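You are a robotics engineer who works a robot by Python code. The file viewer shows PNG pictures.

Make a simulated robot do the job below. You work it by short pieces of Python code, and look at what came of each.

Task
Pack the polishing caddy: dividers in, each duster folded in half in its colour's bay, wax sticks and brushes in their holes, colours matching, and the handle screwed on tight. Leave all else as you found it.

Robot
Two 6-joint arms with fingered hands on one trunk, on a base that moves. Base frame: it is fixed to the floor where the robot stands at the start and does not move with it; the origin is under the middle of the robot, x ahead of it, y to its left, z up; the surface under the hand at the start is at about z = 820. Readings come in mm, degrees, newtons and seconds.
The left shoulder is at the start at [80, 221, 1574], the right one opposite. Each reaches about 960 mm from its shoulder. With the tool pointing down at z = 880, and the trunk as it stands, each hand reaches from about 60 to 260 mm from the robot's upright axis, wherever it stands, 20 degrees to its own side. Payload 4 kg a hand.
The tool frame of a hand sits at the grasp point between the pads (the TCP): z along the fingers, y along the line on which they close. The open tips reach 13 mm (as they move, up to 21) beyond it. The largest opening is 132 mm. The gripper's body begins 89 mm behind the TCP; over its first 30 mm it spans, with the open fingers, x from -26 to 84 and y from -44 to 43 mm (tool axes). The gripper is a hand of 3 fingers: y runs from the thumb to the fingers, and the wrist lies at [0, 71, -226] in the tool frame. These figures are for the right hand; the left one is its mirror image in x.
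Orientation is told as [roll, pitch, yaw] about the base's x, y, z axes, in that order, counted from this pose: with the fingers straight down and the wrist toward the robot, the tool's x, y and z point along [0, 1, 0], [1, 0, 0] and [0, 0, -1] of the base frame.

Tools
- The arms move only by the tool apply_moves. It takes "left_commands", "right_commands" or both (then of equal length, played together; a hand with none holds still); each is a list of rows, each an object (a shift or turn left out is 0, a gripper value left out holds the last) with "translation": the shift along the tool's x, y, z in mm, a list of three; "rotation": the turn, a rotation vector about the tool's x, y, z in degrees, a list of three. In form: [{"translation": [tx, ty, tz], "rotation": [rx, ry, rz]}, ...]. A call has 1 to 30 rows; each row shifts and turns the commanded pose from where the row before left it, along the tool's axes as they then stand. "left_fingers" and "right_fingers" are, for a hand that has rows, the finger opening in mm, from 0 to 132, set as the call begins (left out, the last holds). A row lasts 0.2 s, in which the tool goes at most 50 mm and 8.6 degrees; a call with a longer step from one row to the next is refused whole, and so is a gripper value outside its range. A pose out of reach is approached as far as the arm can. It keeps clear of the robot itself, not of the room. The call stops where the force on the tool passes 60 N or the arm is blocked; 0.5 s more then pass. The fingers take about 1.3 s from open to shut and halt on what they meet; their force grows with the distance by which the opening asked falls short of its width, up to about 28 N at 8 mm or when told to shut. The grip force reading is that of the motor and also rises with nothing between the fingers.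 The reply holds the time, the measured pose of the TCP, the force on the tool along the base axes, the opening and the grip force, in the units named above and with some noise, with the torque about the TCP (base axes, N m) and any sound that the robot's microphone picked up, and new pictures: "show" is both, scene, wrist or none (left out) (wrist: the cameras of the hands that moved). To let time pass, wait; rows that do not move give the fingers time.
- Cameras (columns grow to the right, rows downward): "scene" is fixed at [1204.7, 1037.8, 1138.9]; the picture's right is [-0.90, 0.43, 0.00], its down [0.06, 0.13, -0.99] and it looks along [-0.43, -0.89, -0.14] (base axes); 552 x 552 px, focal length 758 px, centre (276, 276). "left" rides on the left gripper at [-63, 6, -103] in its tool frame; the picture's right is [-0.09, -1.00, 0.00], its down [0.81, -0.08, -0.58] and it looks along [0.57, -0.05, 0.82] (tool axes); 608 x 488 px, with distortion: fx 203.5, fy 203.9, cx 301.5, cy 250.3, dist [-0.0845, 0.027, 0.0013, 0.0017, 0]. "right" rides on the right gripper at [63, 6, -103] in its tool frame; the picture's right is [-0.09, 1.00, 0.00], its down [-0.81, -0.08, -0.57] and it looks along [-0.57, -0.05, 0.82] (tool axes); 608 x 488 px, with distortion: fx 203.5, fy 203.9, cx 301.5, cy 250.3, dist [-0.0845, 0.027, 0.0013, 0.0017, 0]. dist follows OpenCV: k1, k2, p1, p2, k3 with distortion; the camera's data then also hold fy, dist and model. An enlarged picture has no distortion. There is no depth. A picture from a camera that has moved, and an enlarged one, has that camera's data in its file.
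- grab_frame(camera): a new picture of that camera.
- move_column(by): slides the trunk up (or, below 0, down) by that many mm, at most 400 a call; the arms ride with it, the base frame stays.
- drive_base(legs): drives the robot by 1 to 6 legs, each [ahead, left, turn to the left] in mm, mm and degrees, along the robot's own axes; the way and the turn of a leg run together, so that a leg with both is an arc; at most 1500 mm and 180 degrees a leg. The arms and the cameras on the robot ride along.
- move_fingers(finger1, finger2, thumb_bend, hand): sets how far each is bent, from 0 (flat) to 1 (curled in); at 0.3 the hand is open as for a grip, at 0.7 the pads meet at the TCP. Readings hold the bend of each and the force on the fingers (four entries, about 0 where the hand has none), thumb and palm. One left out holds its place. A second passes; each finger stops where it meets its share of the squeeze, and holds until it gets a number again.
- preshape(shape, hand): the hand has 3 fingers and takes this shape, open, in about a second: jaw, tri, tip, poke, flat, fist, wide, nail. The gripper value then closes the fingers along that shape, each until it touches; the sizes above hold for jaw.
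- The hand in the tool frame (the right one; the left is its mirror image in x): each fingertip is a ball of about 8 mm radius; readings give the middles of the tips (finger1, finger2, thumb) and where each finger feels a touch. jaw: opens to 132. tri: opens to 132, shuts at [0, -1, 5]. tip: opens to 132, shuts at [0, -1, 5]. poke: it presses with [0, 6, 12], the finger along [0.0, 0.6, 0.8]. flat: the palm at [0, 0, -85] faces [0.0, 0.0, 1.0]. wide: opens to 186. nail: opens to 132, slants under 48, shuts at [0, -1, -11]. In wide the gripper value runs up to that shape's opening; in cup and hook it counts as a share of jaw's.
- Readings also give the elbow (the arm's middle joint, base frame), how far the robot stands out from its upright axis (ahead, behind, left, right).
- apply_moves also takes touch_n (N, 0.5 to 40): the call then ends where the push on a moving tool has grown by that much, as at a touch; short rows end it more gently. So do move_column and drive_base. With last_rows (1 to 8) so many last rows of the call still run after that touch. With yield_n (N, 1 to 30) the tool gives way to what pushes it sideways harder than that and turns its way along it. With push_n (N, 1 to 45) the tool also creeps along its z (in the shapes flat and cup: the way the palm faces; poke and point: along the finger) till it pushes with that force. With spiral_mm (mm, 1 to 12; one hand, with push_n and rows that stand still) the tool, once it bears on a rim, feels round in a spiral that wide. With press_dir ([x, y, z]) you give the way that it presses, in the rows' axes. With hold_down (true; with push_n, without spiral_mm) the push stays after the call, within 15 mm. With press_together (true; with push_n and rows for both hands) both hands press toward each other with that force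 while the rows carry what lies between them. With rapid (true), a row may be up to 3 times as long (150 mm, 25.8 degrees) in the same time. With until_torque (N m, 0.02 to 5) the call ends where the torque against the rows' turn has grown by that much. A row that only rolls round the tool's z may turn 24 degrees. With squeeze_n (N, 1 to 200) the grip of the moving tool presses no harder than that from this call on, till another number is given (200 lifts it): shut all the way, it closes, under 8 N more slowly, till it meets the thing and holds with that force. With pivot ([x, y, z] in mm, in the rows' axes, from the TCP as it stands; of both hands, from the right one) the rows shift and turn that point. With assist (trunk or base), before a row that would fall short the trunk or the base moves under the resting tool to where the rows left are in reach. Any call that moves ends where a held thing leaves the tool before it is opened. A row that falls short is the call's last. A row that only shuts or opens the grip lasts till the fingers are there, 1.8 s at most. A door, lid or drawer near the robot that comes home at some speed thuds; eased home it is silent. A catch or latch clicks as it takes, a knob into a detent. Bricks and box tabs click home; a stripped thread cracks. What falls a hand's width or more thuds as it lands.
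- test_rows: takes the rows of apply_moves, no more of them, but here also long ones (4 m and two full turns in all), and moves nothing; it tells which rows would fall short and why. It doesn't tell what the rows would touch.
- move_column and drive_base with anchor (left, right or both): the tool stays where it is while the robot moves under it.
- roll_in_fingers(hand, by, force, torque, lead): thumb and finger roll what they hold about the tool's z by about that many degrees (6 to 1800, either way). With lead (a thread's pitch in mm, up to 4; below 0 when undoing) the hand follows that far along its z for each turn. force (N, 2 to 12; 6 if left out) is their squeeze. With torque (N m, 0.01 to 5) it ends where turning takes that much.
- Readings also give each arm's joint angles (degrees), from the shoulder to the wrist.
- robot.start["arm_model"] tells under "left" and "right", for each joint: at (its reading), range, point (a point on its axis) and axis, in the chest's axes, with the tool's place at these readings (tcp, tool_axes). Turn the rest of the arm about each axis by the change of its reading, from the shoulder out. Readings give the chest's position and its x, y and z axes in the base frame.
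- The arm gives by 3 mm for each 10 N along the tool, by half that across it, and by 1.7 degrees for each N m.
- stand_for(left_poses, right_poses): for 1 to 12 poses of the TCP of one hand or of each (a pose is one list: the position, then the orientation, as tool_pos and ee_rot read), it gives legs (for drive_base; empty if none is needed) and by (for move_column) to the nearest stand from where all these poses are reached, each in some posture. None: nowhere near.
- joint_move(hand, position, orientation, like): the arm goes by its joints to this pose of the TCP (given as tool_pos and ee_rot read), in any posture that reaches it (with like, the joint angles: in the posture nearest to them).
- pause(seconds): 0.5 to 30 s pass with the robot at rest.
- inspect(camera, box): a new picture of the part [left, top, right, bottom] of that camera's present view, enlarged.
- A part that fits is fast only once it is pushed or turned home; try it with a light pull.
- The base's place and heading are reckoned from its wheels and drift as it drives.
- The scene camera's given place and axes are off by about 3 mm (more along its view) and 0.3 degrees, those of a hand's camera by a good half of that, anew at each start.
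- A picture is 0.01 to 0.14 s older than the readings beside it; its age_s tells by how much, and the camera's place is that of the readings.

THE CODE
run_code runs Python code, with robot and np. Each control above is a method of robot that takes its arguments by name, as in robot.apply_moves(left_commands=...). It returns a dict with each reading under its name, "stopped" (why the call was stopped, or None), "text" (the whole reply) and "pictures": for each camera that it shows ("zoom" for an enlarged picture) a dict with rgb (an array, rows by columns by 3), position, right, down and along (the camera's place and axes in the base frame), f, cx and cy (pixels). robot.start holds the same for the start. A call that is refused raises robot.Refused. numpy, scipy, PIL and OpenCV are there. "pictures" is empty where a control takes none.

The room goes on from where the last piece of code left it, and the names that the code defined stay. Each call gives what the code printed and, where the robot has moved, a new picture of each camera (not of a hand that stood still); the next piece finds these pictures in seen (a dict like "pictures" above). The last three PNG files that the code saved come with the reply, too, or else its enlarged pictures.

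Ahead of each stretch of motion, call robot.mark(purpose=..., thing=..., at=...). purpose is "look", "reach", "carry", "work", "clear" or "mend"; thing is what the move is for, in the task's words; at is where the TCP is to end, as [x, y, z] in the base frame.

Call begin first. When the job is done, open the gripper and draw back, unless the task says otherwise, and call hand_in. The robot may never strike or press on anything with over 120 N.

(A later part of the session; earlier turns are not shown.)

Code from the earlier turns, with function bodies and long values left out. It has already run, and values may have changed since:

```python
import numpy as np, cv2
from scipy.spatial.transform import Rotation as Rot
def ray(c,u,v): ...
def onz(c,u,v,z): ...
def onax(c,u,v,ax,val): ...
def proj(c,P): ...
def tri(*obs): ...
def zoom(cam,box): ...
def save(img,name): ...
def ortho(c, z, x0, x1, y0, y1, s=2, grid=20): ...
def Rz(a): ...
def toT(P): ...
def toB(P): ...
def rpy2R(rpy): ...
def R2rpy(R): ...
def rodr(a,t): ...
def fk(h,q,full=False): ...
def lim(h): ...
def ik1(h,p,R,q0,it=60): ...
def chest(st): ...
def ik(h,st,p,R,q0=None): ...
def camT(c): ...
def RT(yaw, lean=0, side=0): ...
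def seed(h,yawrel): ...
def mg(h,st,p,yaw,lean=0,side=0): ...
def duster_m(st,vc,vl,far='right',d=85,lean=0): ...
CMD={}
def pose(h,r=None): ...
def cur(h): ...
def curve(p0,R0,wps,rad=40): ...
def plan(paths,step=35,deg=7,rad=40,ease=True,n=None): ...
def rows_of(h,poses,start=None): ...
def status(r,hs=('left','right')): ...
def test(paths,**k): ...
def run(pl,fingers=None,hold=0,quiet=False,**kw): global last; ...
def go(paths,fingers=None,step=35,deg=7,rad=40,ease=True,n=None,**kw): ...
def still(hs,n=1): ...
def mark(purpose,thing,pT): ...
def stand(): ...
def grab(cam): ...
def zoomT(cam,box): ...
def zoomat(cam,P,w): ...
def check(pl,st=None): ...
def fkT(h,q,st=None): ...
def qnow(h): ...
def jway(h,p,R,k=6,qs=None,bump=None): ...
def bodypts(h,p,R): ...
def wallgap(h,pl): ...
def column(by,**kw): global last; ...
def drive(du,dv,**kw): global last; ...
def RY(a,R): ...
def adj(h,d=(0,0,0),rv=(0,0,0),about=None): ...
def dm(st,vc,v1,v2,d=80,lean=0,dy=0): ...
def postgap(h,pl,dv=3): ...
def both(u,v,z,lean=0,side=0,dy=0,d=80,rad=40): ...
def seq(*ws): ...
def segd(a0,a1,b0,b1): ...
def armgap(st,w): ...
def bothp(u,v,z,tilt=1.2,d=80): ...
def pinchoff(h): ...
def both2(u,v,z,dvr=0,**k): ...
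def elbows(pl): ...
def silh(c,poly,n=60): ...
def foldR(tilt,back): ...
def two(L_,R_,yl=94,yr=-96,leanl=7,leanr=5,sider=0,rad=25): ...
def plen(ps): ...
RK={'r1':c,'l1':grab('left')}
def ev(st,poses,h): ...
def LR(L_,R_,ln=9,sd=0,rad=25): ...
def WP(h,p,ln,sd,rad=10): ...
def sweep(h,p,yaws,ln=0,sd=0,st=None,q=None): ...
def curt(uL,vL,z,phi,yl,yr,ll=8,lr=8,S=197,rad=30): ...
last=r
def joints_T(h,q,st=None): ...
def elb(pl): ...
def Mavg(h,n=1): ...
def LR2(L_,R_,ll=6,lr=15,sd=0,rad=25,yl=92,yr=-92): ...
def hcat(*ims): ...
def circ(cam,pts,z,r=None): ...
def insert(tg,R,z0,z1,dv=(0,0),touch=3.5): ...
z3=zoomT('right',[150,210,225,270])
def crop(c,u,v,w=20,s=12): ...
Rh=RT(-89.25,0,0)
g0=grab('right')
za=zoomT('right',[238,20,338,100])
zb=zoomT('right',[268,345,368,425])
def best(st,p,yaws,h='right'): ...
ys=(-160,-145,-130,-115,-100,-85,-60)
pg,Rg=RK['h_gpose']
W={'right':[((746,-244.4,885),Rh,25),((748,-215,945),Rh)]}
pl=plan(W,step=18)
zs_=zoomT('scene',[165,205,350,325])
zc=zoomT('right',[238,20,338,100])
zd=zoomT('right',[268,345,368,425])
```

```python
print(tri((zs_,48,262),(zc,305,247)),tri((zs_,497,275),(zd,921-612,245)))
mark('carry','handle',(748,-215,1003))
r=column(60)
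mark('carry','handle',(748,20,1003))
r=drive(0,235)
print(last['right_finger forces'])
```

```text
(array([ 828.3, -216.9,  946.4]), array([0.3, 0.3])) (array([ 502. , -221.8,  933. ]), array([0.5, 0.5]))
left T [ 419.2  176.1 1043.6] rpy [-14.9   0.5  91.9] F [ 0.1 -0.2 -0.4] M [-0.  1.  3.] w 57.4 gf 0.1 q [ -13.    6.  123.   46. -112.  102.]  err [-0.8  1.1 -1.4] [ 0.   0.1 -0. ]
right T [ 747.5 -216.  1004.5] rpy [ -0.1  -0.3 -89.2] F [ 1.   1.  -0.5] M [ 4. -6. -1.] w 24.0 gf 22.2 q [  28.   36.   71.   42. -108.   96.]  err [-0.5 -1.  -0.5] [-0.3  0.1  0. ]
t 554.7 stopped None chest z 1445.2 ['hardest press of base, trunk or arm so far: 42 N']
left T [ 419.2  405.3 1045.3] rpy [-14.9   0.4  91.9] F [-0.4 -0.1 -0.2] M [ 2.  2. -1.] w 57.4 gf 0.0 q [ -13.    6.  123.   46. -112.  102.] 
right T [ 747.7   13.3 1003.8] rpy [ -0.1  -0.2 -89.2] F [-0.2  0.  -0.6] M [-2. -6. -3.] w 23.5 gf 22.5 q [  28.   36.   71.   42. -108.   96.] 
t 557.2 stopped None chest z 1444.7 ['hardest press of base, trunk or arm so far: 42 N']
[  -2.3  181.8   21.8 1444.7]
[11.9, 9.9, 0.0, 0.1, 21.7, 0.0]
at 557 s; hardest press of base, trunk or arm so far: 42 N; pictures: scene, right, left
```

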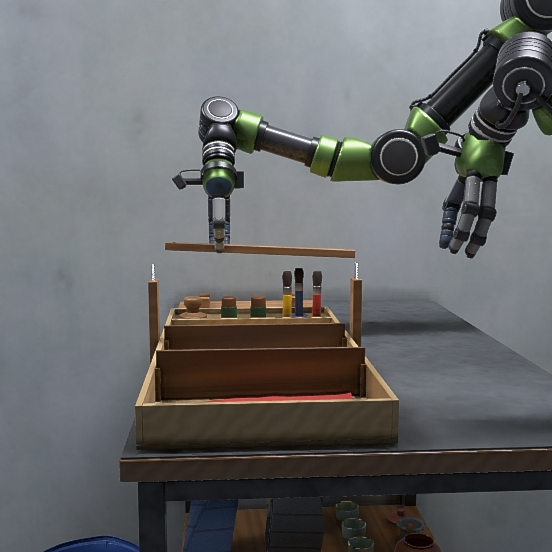

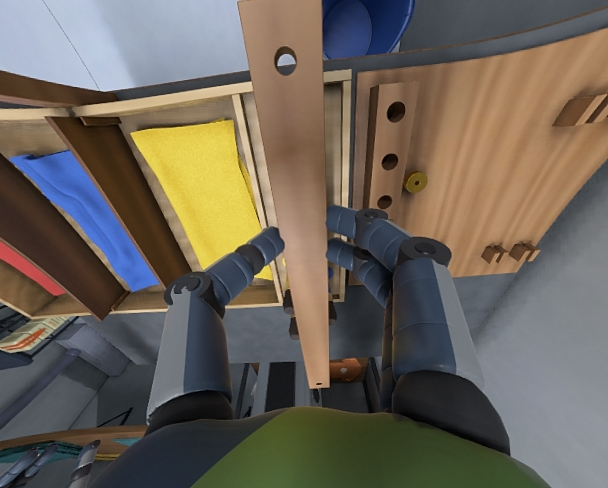

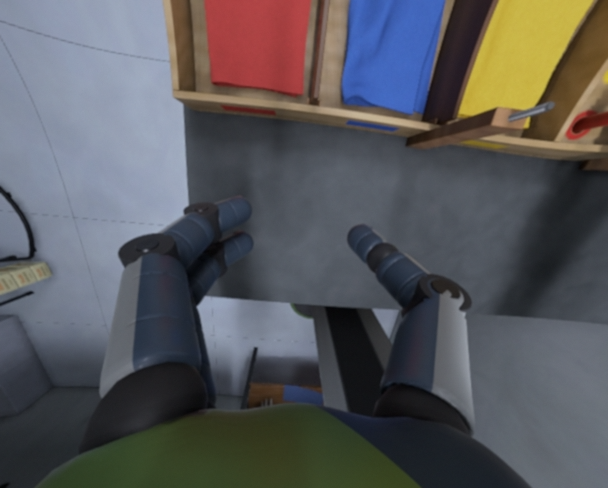

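```python
print(toT(last['chest position']),last['robot x, y, heading'])
sa=zoomT('scene',[120,220,212,312]);sb=zoomT('scene',[300,220,392,312]);save(hcat(sa['rgb'],sb['rgb']),'s.png')
zc=zoomT('right',[238,20,338,100]);zd=zoomT('right',[268,345,368,425]);save(hcat(zc['rgb'],zd['rgb']),'z.png')
la=zoomT('left',[480,70,580,150]);save(la['rgb'],'l.png')
RK['h_drv']=(sa,sb,zc,zd,la,pose('right'),grab('right'))
```

```text
[   4.8  181.5 1444.7] [65.1, 169.8, 0.1]
at 557 s; hardest press of base, trunk or arm so far: 42 N; pictures: s.png, z.png, l.png
```

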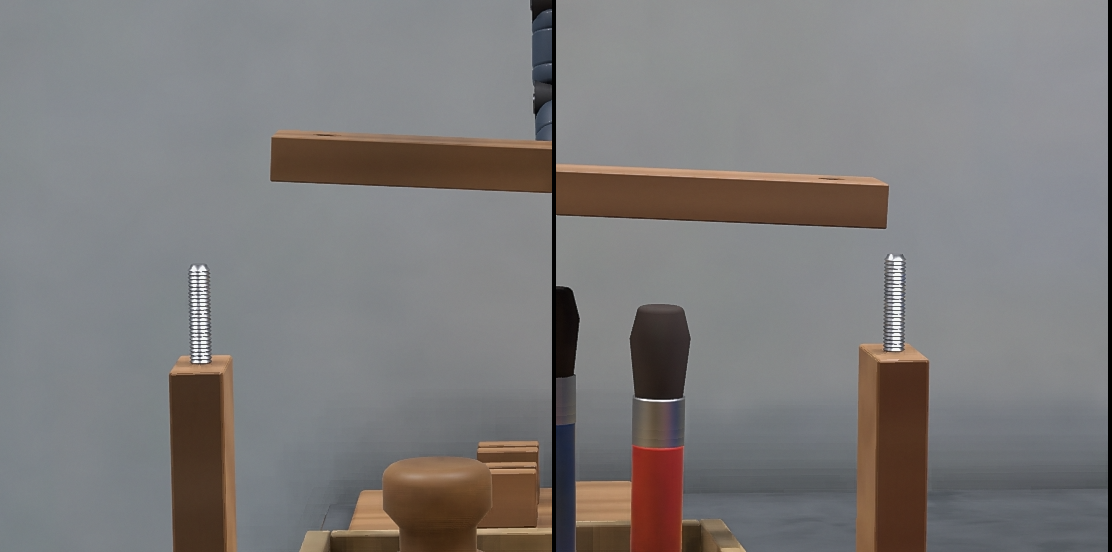

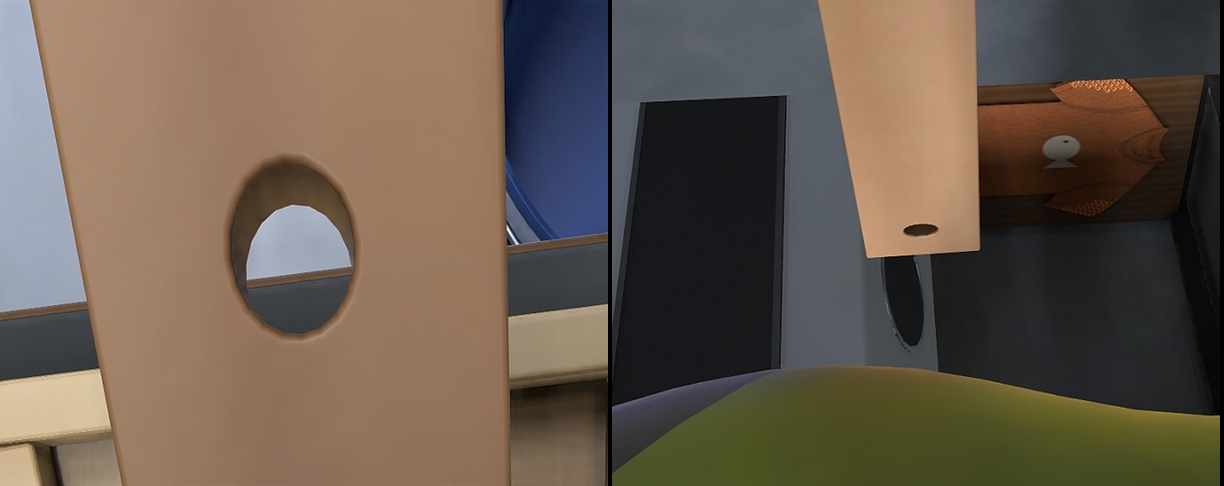

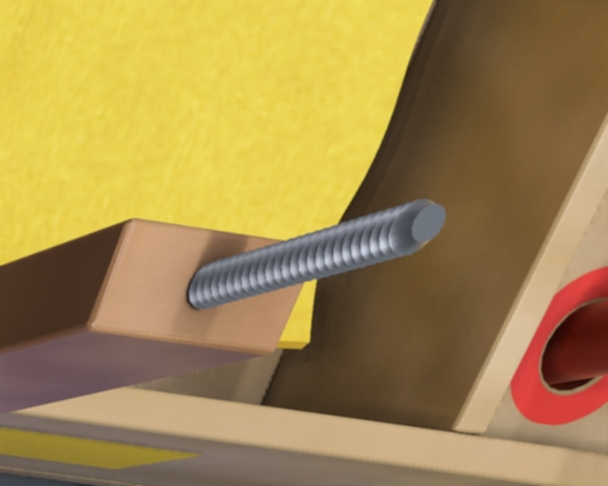

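```python
p,R=pose('right')
F,e=tri((sa,325,135),(zc,293,247));print('far hole',F.round(1),e.round(1),'tool',(R.T@(F-p)).round(1))
N,e=tri((sb,831-556,179),(zd,920-612,230));print('near hole',N.round(1),e.round(1),'tool',(R.T@(N-p)).round(1),np.linalg.norm(F-N).round(1),np.degrees(np.arctan2(F[2]-N[2],320)))
S,e=tri((sb,895-556,255),(la,429,220));print('near stud top',S.round(1),e.round(1))
S0,e=tri((sb,894-556,350),(la,203,287));print('near stud base',S0.round(1),e.round(1))
print('far stud',onax(sa,199,265,1,S[1]).round(1),onax(sa,201,362,1,S[1]).round(1))
print('thick',onax(sa,273,137,1,F[1]+14).round(1),onax(sa,272,181,1,F[1]+14).round(1))
```

```text
far hole [ 827.5   13.1 1006.7] [0.5 0.5] tool [79.8  1.3 -3. ]
near hole [507.8   8.2 991.2] [1. 1.] tool [-239.9    1.7   13.1] 320.1 2.776624477823154
near stud top [527.8 232.5 994.2] [0.6 0.6]
near stud base [527.5 233.4 968.8] [0.2 0.2]
far stud [845.6 232.5 993.9] [845.6 232.5 968.6]
thick [ 841.7   27.1 1007.4] [842.3  27.1 994. ]
at 557 s; hardest press of base, trunk or arm so far: 42 N; pictures: none, as the robot has not moved
```

```python
Ft=R.T@(F-p);Nt=R.T@(N-p)
ax=(F-N)/np.linalg.norm(F-N);nz=np.cross(ax,[0,1,0]);nz/=np.linalg.norm(nz)
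for roll in (-4,-2,0,2,4):
    n_=Rot.from_rotvec(ax*np.radians(roll)).apply(nz)
    print(roll,(proj(zc,F-13*n_)-proj(zc,F)).round(1))
# hand-camera-only place of the far hole (depth from the bar's 28 mm width)
for z in (1005,1006.7,1008):
    print(z,np.linalg.norm(onz(zc,76,247+10,z)-onz(zc,507,247-25,z)).round(1),onz(zc,293,247,z).round(1))
def barpose(Fw,Nw,roll=0):
    a=(Ft-Nt)/np.linalg.norm(Ft-Nt);b=np.array([0,1.,0]);b-=a*(a@b);b/=np.linalg.norm(b);A=np.c_[a,b,np.cross(a,b)]
    a2=np.array(Fw,float)-np.array(Nw,float);a2/=np.linalg.norm(a2);b2=np.array([0,-1.,0]);b2-=a2*(a2@b2);b2/=np.linalg.norm(b2)
    b2=Rot.from_rotvec(a2*np.radians(roll)).apply(b2)
    B=np.c_[a2,b2,np.cross(a2,b2)];Rw=B@A.T
    return np.array(Fw,float)-Rw@Ft,Rw
pp,RR=barpose((847,197,1015),(527,197,1020))
print(pp.round(1),RR.round(3))
W={'right':[(pp,RR)]};pl=plan(W,step=28);check(pl);elb(pl)
```

```text
-4 [22.2 25.4]
-2 [16.3 26.2]
0 [10.3 26.9]
2 [ 4.4 27.7]
4 [-1.6 28.4]
1005 28.9 [ 828.4   13.2 1005. ]
1006.7 28.4 [ 828.1   13.2 1006.7]
1008 28.1 [ 827.8   13.1 1008. ]
[ 767.1  198.4 1017.2] [[ 1.  -0.  -0.1]
 [-0.  -1.   0. ]
 [-0.1  0.  -1. ]]
right [9, 10, 11, 13, 14, 16, 18, 20, 20] q end [ 11.  46.  55.  40. -95. 108.]
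right elbow v [-16, -8, 2, 14, 25, 37, 49, 58, 62]
at 557 s; hardest press of base, trunk or arm so far: 42 N; pictures: none, as the robot has not moved
```

```python
mark('carry','handle',pp)
r=run(pl)
def barviews(tag):
    g=grab('right')
    sa=zoomT('scene',[110,215,202,307]);sb=zoomT('scene',[305,215,397,307]);save(hcat(sa['rgb'],sb['rgb']),'s.png')
    zc=zoomT('right',[215,15,325,103]);zd=zoomT('right',[258,345,358,425]);save(hcat(zc['rgb'],zd['rgb']),'z.png')
    la=zoomT('left',[490,60,608,154]);save(la['rgb'],'l.png')
    RK[tag]=(sa,sb,zc,zd,la,pose('right'),g)
    return sa,sb,zc,zd,la
sa,sb,zc,zd,la=barviews('h_side')
```

```text
right T [ 765.3  199.4 1016.4] rpy [ -3.8  -0.1 -90. ] F [ 0.7 -0.4 -0.5] M [-2. -8.  0.] w 23.5 gf 22.3 q [ 11.  44.  59.  40. -96. 109.]  err [-1.8  1.  -0.8] [-0.1  0.   0.1]
t 559.5 stopped None chest z 1445.0 ["right joints allow a turn about the tool's z of: [60.0, -50.0]", 'hardest press of base, trunk or arm so far: 42 N']
at 559 s; hardest press of base, trunk or arm so far: 42 N; pictures: scene, right, s.png, z.png, l.png
```

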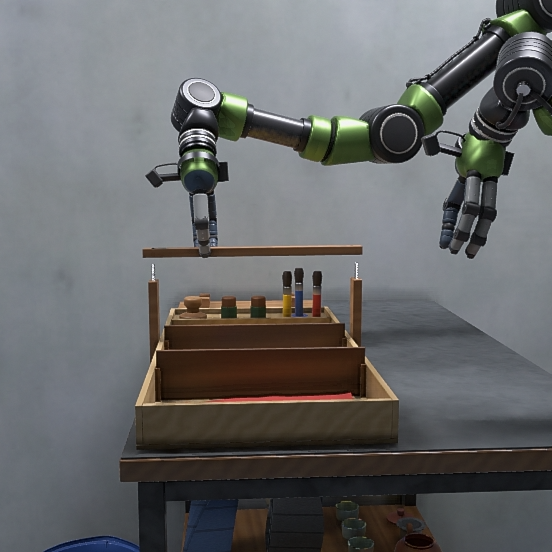

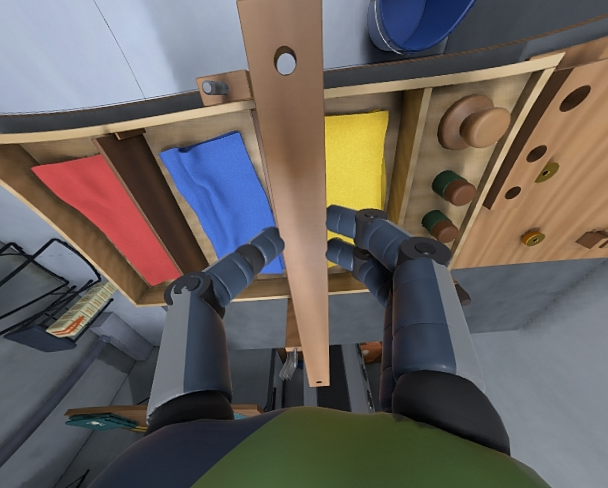

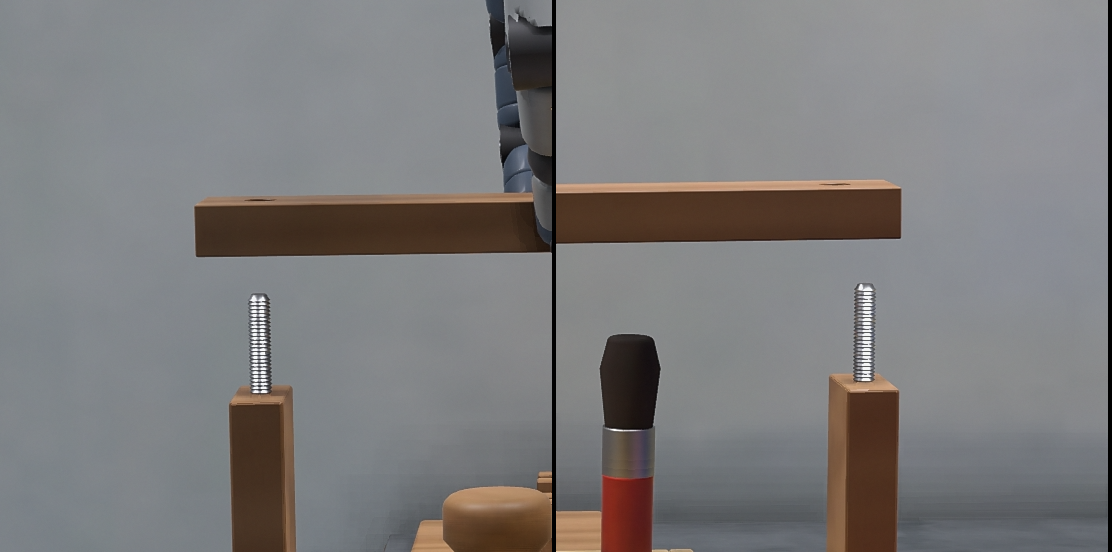

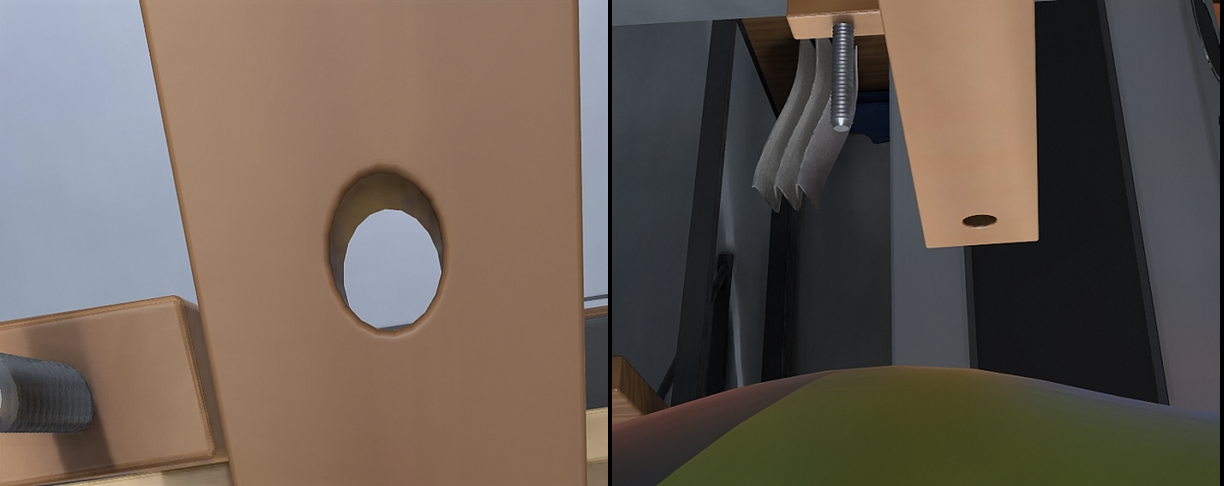

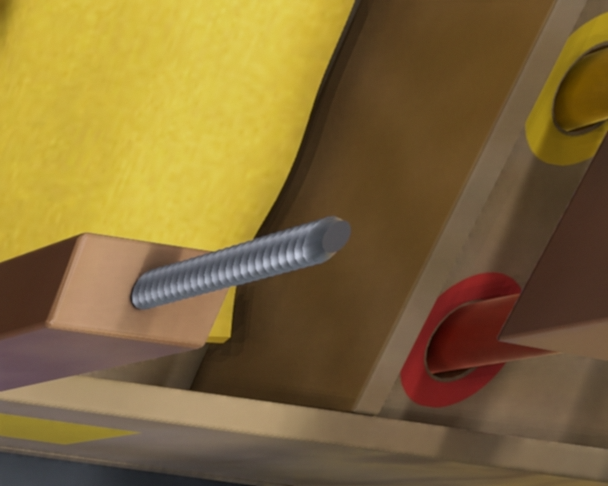

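```python
ze=zoomT('right',[170,50,260,122]);save(ze['rgb'],'e.png');RK['h_side_e']=ze
p,R=pose('right')
F,e=tri((sa,260,199),(zc,387,252));print('far hole',F.round(1),e.round(1),'tool',(R.T@(F-p)).round(1))
N,e=tri((sb,835-556,184),(zd,980-612,220));print('near hole',N.round(1),e.round(1),'tool',(R.T@(N-p)).round(1),np.linalg.norm(F-N).round(1),np.degrees(np.arctan2(F[2]-N[2],320)))
SN,e=tri((sb,865-556,284),(zd,841-612,128));print('near stud top',SN.round(1),e.round(1))
print(tri((sb,864-556,381),(zd,844-612,25)))
print(tri((sb,865-556,284),(zd,841-612,128),(la,336,237)))
```

```text
far hole [ 847.5  198.8 1015.3] [0.4 0.4] tool [82.1  0.6 -4.4]
near hole [ 529.4  198.5 1018.6] [1.6 1.6] tool [-235.5    0.9   13.4] 318.1 -0.5947013259440339
near stud top [526.7 232.4 995.8] [1.8 1.8]
(array([526.4, 232.2, 969.8]), array([1.7, 1.7]))
(array([527. , 232.3, 996. ]), array([2. , 1.7, 0.5]))
at 559 s; hardest press of base, trunk or arm so far: 42 N; pictures: e.png
```

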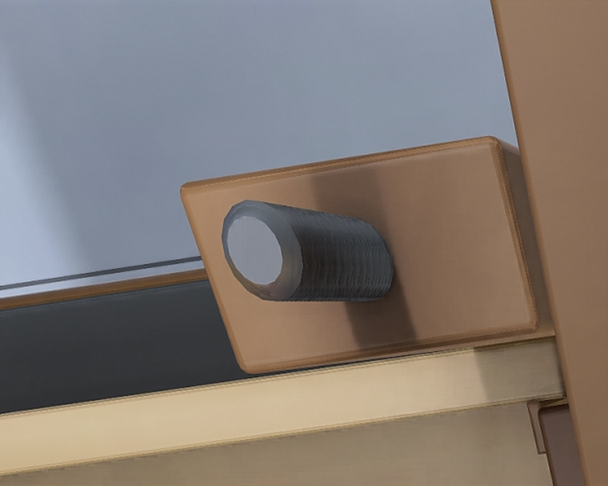

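```python
SF,e=tri((sa,259,294),(ze,254,250));print('far stud top',SF.round(1),e.round(1),np.linalg.norm(SF-SN).round(1))
print('dF',(SF-F).round(1),'dN',(SN-N).round(1))
print('scene only: far',(onax(sa,259,294,1,SF[1])-onax(sa,260,199,1,F[1])).round(1),'near',(onax(sb,865-556,284,1,SN[1])-onax(sb,835-556,184,1,N[1])).round(1))
print('hand only far',(onz(ze,254,250,SF[2])-onz(zc,387,252,F[2])).round(1))
print('bar bottom',onax(sa,197,256,1,F[1]+14).round(1),onax(sa,197,206,1,F[1]+14).round(1),onax(sb,900-556,238,1,N[1]+14).round(1),'stud',onax(sa,259,294,1,SF[1]).round(1),onax(sb,865-556,284,1,SN[1]).round(1))
```

```text
far stud top [844.4 238.9 994.9] [0.6 0.6] 317.8
dF [ -3.2  40.  -20.4] dN [ -2.8  33.9 -22.9]
scene only: far [ -2.9  40.  -20.4] near [ -2.6  33.9 -23.1]
hand only far [ -3.4  40.  -20.4]
bar bottom [ 863.3  212.8 1001.9] [ 863.   212.8 1015.1] [ 514.5  212.5 1003.9] stud [845.  238.9 994.9] [527.3 232.4 994.1]
at 559 s; hardest press of base, trunk or arm so far: 42 N; pictures: none, as the robot has not moved
```

```python
tg=adj('right',(-2.6,39.6,-3),(0,0,1.09),about=F)
mark('carry','handle',tg[0])
r=go({'right':[tg]},step=12)
sa,sb,zc,zd,la=barviews('h_over')
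```

```text
right T [ 765.   238.6 1013.6] rpy [ -3.8   0.  -89. ] F [ 0.8 -0.6 -1.1] M [ 3. -8.  1.] w 23.5 gf 22.2 q [  8.  46.  55.  40. -93. 110.]  err [ 0.4  2.1 -0.6] [ 0.  0. -0.]
t 561.0 stopped None chest z 1445.0 ["right joints allow a turn about the tool's z of: [60.0, -40.0]", 'hardest press of base, trunk or arm so far: 42 N']
at 561 s; hardest press of base, trunk or arm so far: 42 N; pictures: scene, right, s.png, z.png, l.png
```

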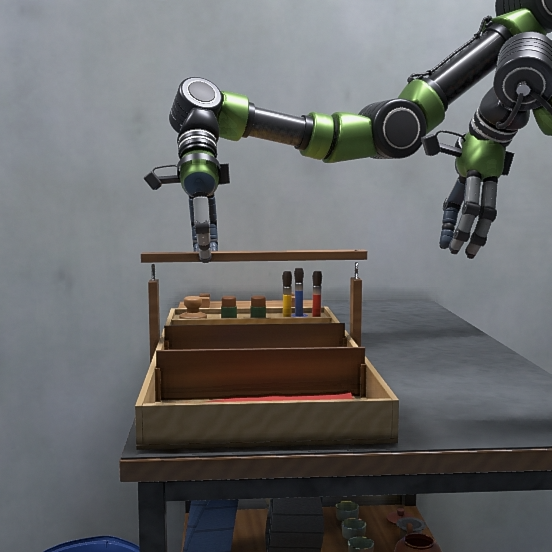

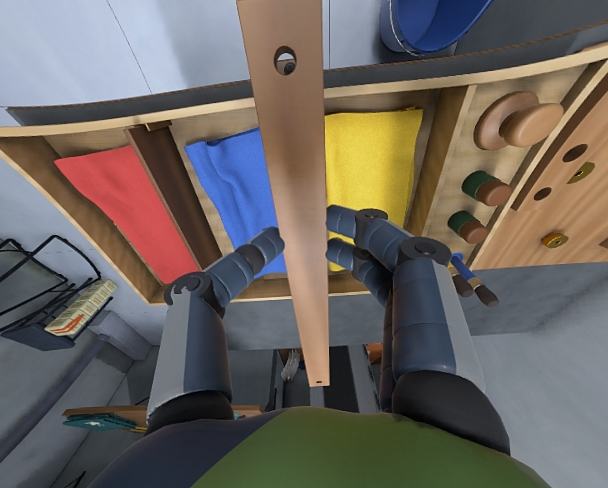

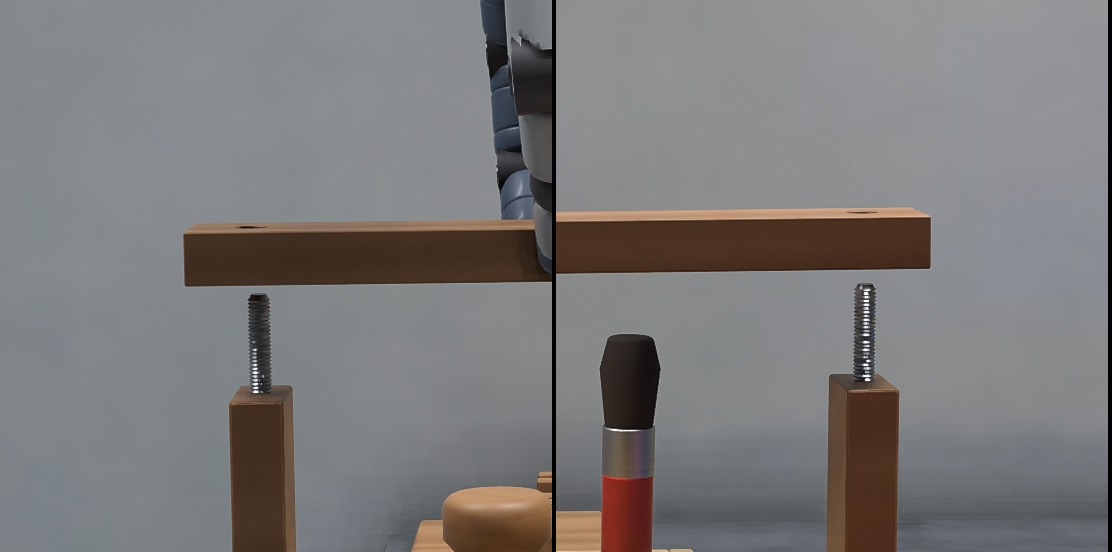

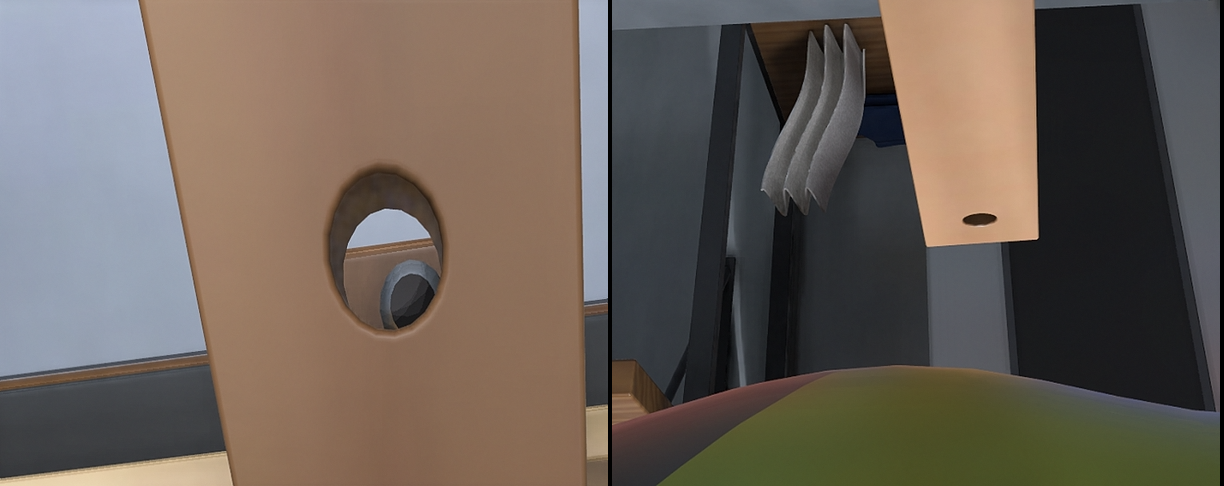

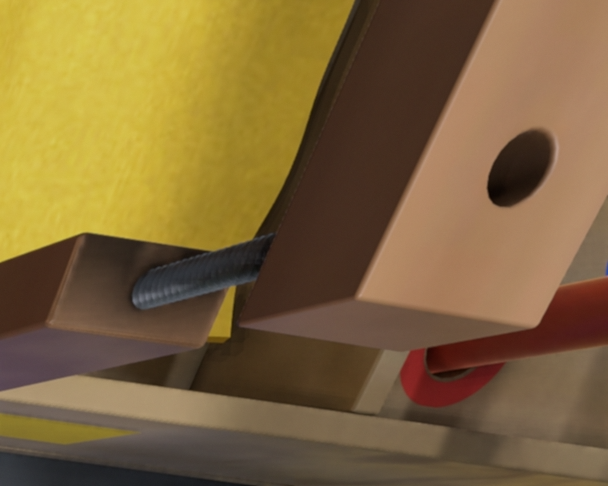

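```python
p,R=pose('right')
F,e=tri((sa,250,227),(zc,386,251));print('far hole',F.round(1),e.round(1))
SF2,e=tri((sa,259,294),(zc,412,303));print('far stud',SF2.round(1),e.round(1),'d',(SF2-F).round(1))
N,e=tri((sb,862-556,212),(zd,980-612,219));print('near hole',N.round(1),e.round(1),'d',(SN-N).round(1))
N2,e=tri((sb,862-556,212),(la,523,168));S2,_=tri((sb,865-556,284),(la,336,237));print('left+scene',N2.round(1),S2.round(1),(S2-N2).round(1))
print('scene u',(onax(sa,259,294,1,238.5)-onax(sa,250,227,1,F[1])).round(1),(onax(sb,865-556,284,1,232.4)-onax(sb,862-556,212,1,N[1])).round(1))
```

```text
far hole [ 845.7  239.  1012.1] [1.2 1.2]
far stud [844.  238.  994.7] [1.1 1.1] d [ -1.7  -1.  -17.4]
near hole [ 528.1  233.3 1014.8] [1.7 1.7] d [ -1.4  -0.9 -19. ]
left+scene [ 528.9  231.5 1013.6] [527.5 230.3 994.2] [ -1.4  -1.2 -19.4]
scene u [ -1.9  -0.5 -17.4] [ -1.2  -0.9 -19.2]
at 561 s; hardest press of base, trunk or arm so far: 42 N; pictures: none, as the robot has not moved
```

```python
p0,R0=cur('right')
d=np.array([-1.7,-1.3,0])
rows=[(p0+d*0.7+[0,0,-0.5],R0),(p0+d+[0,0,-1.5],R0)]+[(p0+d+[0,0,-z],R0) for z in (3,5,7,9,11,13)]
mark('carry','handle',p0+d+[0,0,-31])
r=run({'right':rows},touch_n=3)
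sa,sb,zc,zd,la=barviews('h_in1')
```

```text
right T [ 762.4  237.8 1001.5] rpy [ -3.9   0.  -89. ] F [-0.3 -0.  -0.4] M [-4. -8.  0.] w 23.4 gf 21.4 q [  8.  45.  55.  40. -92. 109.]  err [-0.4  2.6  0.3] [-0.   0.1 -0. ]
t 563.0 stopped None chest z 1445.0 ["right joints allow a turn about the tool's z of: [60.0, -40.0]", 'hardest press of base, trunk or arm so far: 42 N']
at 563 s; hardest press of base, trunk or arm so far: 42 N; pictures: scene, right, s.png, z.png, l.png
```

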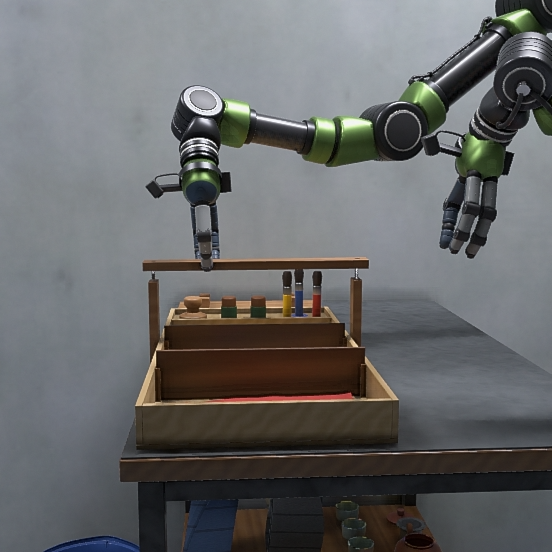

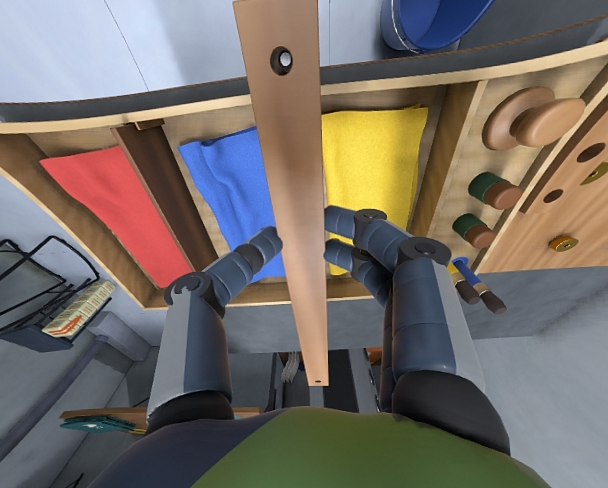

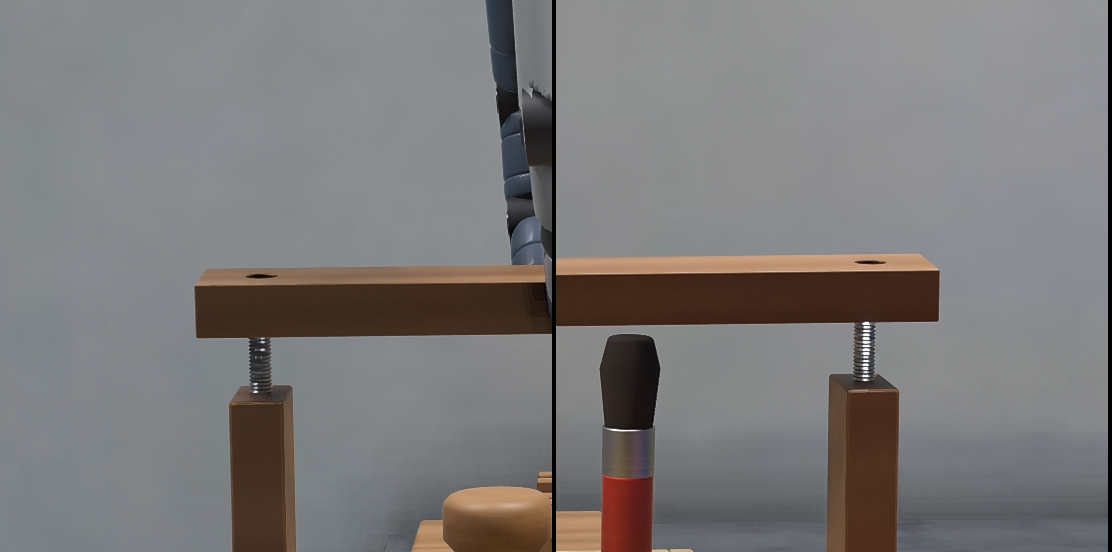

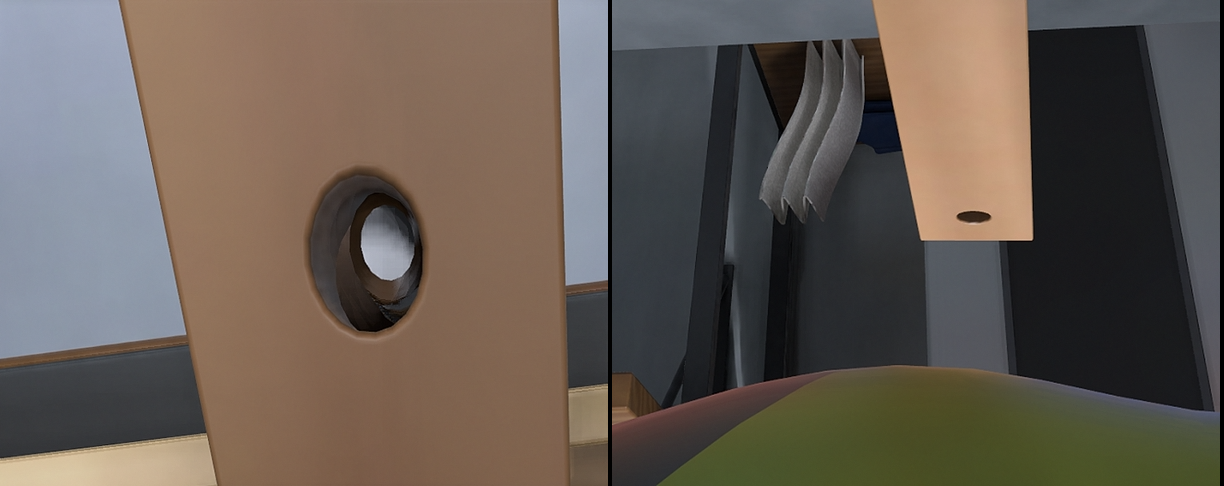

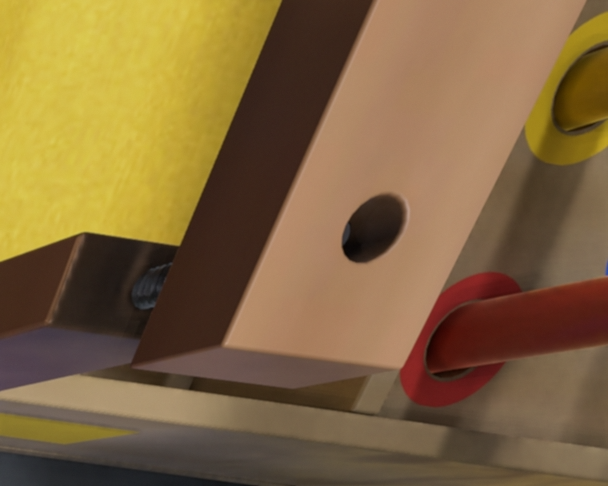

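```python
p0,R0=cur('right')
rows=[(p0+[0.4,-0.5,-z],R0) for z in (3,6,9,12,14,16,17.5,19,20.5,22,23.5)]
r=run({'right':rows},touch_n=3)
sa,sb,zc,zd,la=barviews('h_in2')
```

```text
right T [763.  238.  984.3] rpy [ -3.8   0.1 -89. ] F [ 1.3 -0.8  1. ] M [ 1. -5.  1.] w 23.6 gf 22.5 q [  8.  45.  52.  40. -89. 107.] 
t 565.5 stopped stopped in row 10 (right hand): the force on the tool changed by as much as was asked; the commanded pose now lies on the row's line, as far along as the tool got chest z 1445.0 ["right joints allow a turn about the tool's z of: [60.0, -30.0]", 'hardest press of base, trunk or arm so far: 42 N', "stopped in row 10 (right hand): the force on the tool changed by as much as was asked; the commanded pose now lies on the row's line, as far along as the tool got"]
at 566 s; hardest press of base, trunk or arm so far: 42 N; pictures: scene, right, s.png, z.png, l.png
```

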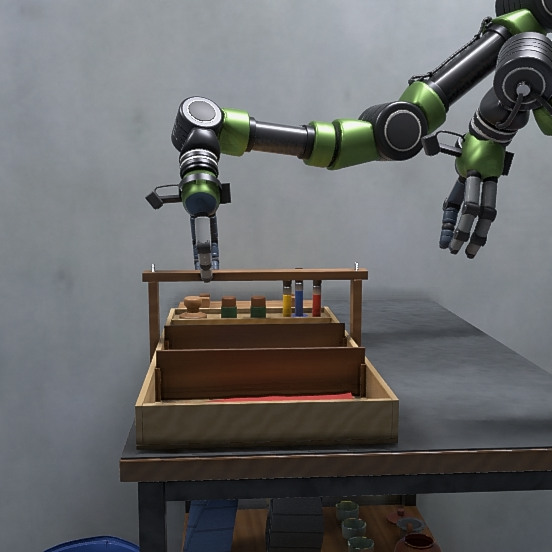

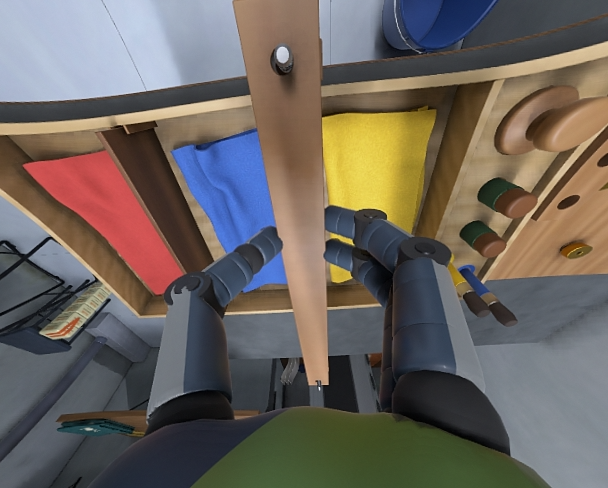

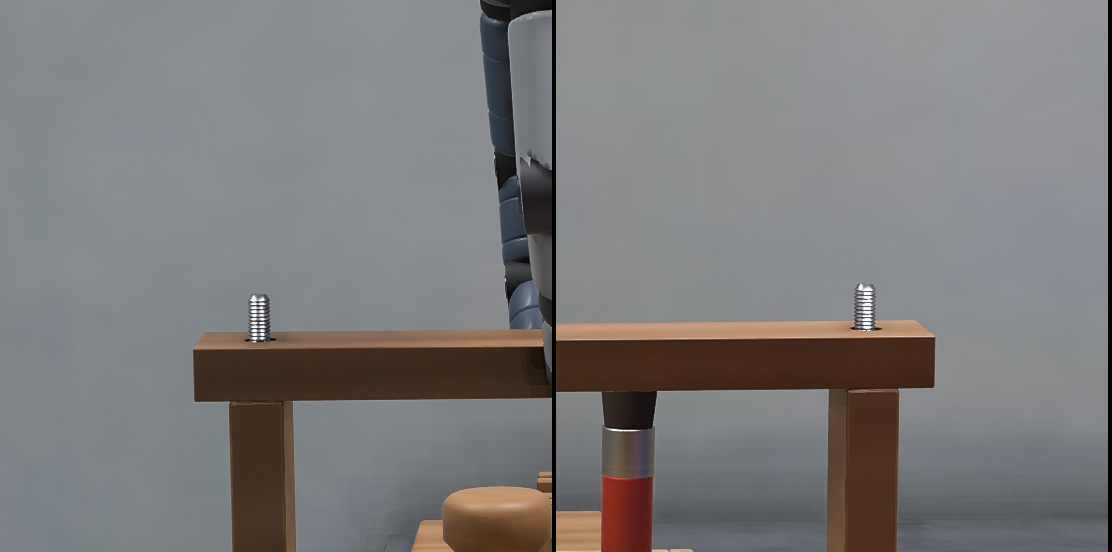

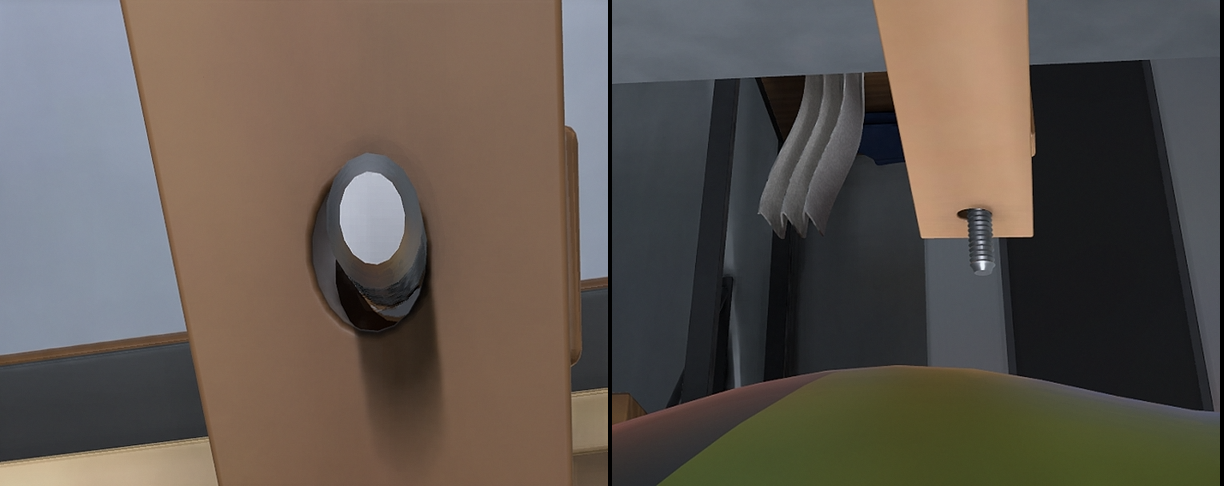

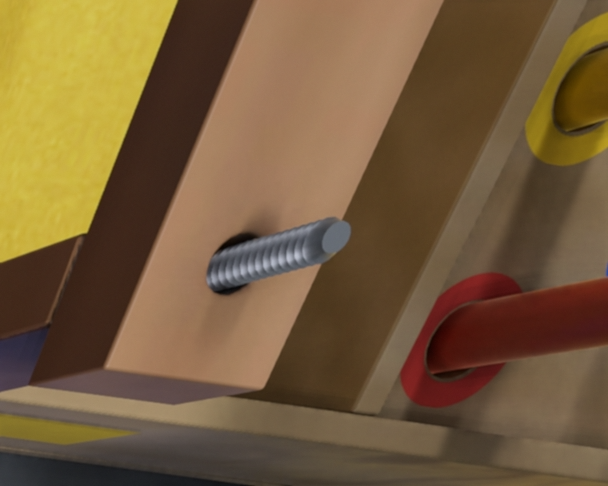

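```python
gd=RK['h_drv'][6];gs=RK['h_side'][6];gn=grab('right')
zn=zoomT('right',[508,170,608,270]);RK['n_far']=zn
save(hcat(crop(gd,405,150,75,4),crop(gs,540,170,65,4)),'c.png');save(zn['rgb'],'z.png')
print(tri((gd,416,182),(gs,546,171)))
print('stud tops now',tri((sa,259,294),(zc,372,218)),tri((sb,865-556,284),(zd,982-612,270)),tri((sb,865-556,284),(la,336,237)))
```

```text
(array([ 724.8, -135.1,  844.8]), array([0.7, 0.7]))
stud tops now (array([844.7, 237.5, 994.7]), array([0.4, 0.4])) (array([526.8, 232.3, 995.7]), array([1.7, 1.7])) (array([527.6, 230.5, 994.3]), array([0.7, 0.7]))
at 566 s; hardest press of base, trunk or arm so far: 42 N; pictures: c.png, z.png
```

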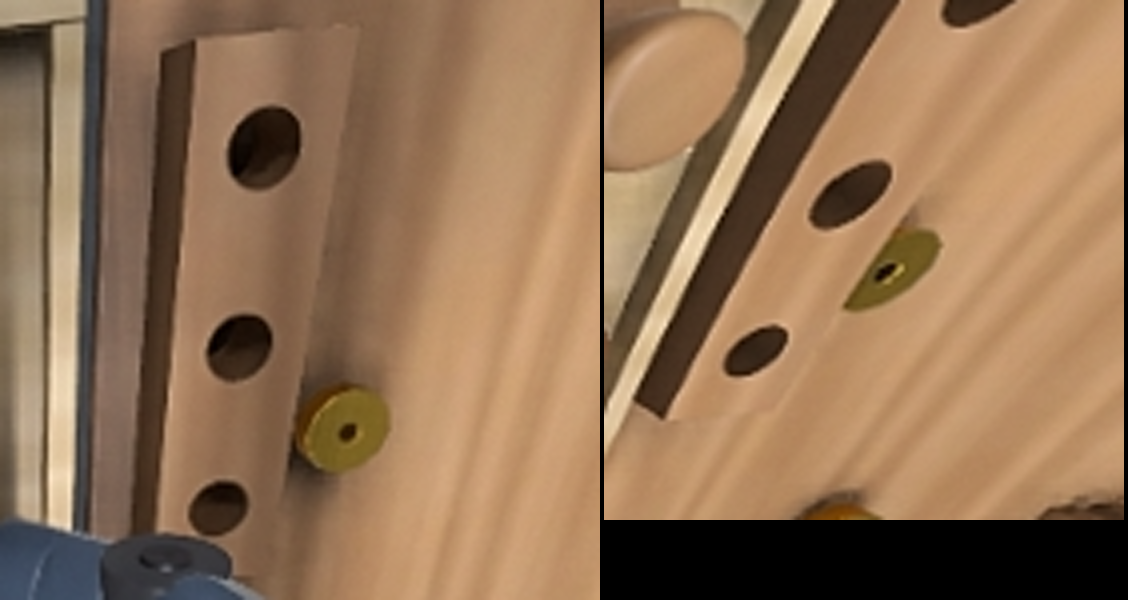

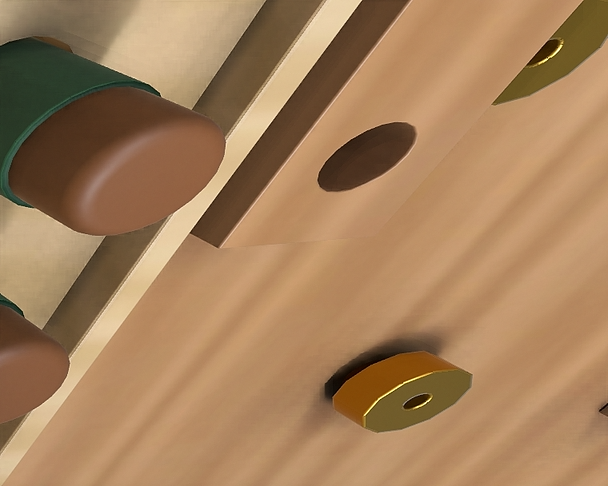

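```python
gl=RK['h_lift'][4];c=RK['h_pre']
for a,b in (((48,155),(147,139)),((103,222),(172,196)),((138,271),(191,239))):
    print(tri((c,*a),(gl,*b)))
zr=tri((c,103,222),(gl,172,196))[0][2]
print('edge',onz(gl,157,102,zr).round(1),onz(gl,211,257,zr).round(1))
print('nut1 old frame',tri((z3,286,259),(gl,231,215)))
print('nut2 now',onz(zn,417,401,842.5).round(1),'nut1',onz(zn,545,52,842.5).round(1))
st=stand();st=(4.8,181.5,21.8,st[3])
print(best(st,(723,-137,843),(-190,-180,-170,-160,-150)),best(st,(723,-137,900),(-190,-180,-170,-160,-150)))
print(best(st,(845,238,1000),(-150,-140,-130,-120,-110,-100,-90)),best(st,(527,232,1000),(-140,-130,-120,-110,-100,-90,-80)))
```

```text
(array([805.3, -94. , 865. ]), array([0.1, 0.1]))
(array([756.2, -92.4, 861.7]), array([0.7, 0.7]))
(array([706.8, -93.3, 862.3]), array([0.1, 0.1]))
edge [ 828.7 -112.   861.7] [ 680.9 -107.2  861.7]
nut1 old frame (array([ 722.2, -137.4,  843.5]), array([0.1, 0.1]))
nut2 now [ 599.2 -205.7  842.5] nut1 [ 721.7 -141.8  842.5]
[-6, 13, 27, 39, 50] [-9, 11, 23, 34, 43]
[7, 20, 32, 34, 25, -4, -19] [0, 10, 20, 24, 19, 14, 9]
at 566 s; hardest press of base, trunk or arm so far: 42 N; pictures: none, as the robot has not moved
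```

```python
Rn1=RT(-170,0,0)
p0,R0=pose('right')
W={'right':[(p0+[0,0,45],R0,25),((740,20,1000),RT(-135,0,0),80),((723,-139,895),Rn1)]}
pl=plan(W,step=35,deg=7.5);print([np.round(p).tolist() for p,R in pl['right']]);check(pl,st);elb(pl)
try: print(wallgap('right',pl),postgap('right',pl))
except Exception as ex: print(ex)
mark('clear','handle',p0)
last=r=robot.preshape(shape='tip',hand='right');CMD.pop('right',None);status(r,['right'])
print(last['right_fingertips'],last['right_bend'])
```

```text
[[763.0, 238.0, 996.0], [763.0, 234.0, 1021.0], [760.0, 207.0, 1025.0], [756.0, 173.0, 1021.0], [753.0, 139.0, 1016.0], [749.0, 106.0, 1012.0], [746.0, 73.0, 1006.0], [742.0, 40.0, 997.0], [739.0, 8.0, 986.0], [735.0, -22.0, 971.0], [732.0, -51.0, 953.0], [729.0, -80.0, 934.0], [726.0, -108.0, 916.0], [724.0, -129.0, 902.0], [723.0, -139.0, 895.0]]
right [25, 21, 21, 22, 24, 25, 27, 30, 33, 33, 31, 29, 26, 24, 23] q end [ 40.  21.  77.  20. -63. 149.]
right elbow v [81, 79, 65, 49, 34, 21, 9, 0, -10, -18, -25, -32, -39, -44, -46]
[529, 525, 497, 464, 433, 403, 375, 348, 323, 298, 276, 250, 220, 198, 188] [38, 46, 53, 68, 90, 113, 139, 166, 193, 220, 247, 274, 302, 322, 332]
right T [762.2 237.9 984.6] rpy [ -3.9   0.  -89. ] F [ 0.6 -0.2 -0.1] M [1. 2. 1.] w 130.2 gf 0.1 q [  8.  45.  52.  40. -89. 107.] 
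t 566.4 stopped None chest z 1445.0 ['hardest press of base, trunk or arm so far: 42 N']
[[11.7, 69.9, 7.4], [-12.2, 68.5, 6.6], [0.2, -72.7, 5.2]] [0.33, 0.33, 0.3]
at 566 s; hardest press of base, trunk or arm so far: 42 N; pictures: scene, right
```

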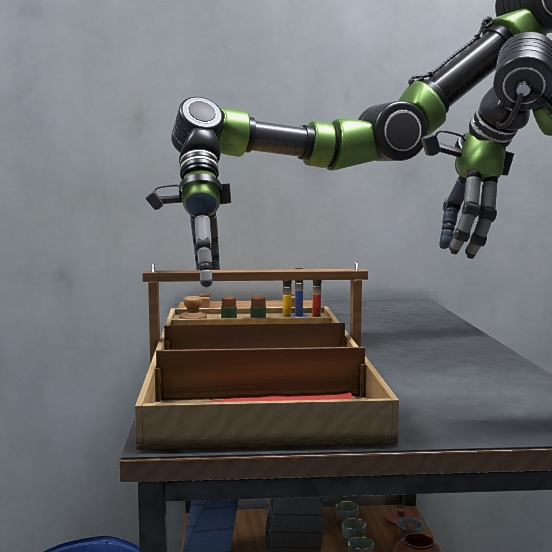

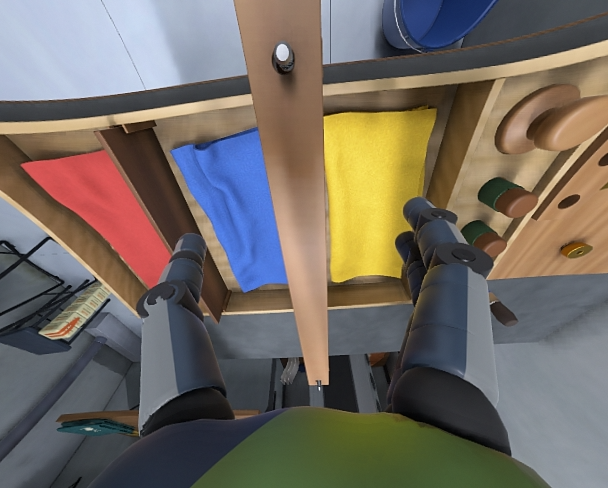

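```python
p0,R0=pose('right')
W={'right':[(p0+[0,0,47],R0,25),((740,20,1000),RT(-135,0,0),80),((723,-139,885),Rn1)]}
pl=plan(W,step=35,deg=7.5)
mark('reach','nut',(723,-139,885))
r=run(pl,fingers={'right':42})
print(last['right_fingertips'],last['right_shape'])
g=grab('right');RK['n1_pre']=g
zn=zoomat('right',np.array([723,-139,842.]),90);RK['n1_prez']=zn;save(zn['rgb'],'z.png')
```

```text
right T [ 725.9 -139.5  882. ] rpy [  -0.3    0.  -169.9] F [-1.  -0.7  0.2] M [-1.  3.  0.] w 41.7 gf 0.1 q [ 40.  22.  74.  21. -61. 148.]  err [ 2.9 -0.5 -3. ] [0.3 0.1 0.1]
t 570.1 stopped None chest z 1445.6 ["right joints allow a turn about the tool's z of: [20.0, -110.0]", 'hardest press of base, trunk or arm so far: 42 N']
[[12.1, 29.2, 5.4], [-12.1, 28.9, 4.8], [-0.5, -30.1, 4.4]] tip
at 570 s; hardest press of base, trunk or arm so far: 42 N; pictures: scene, right, z.png
```

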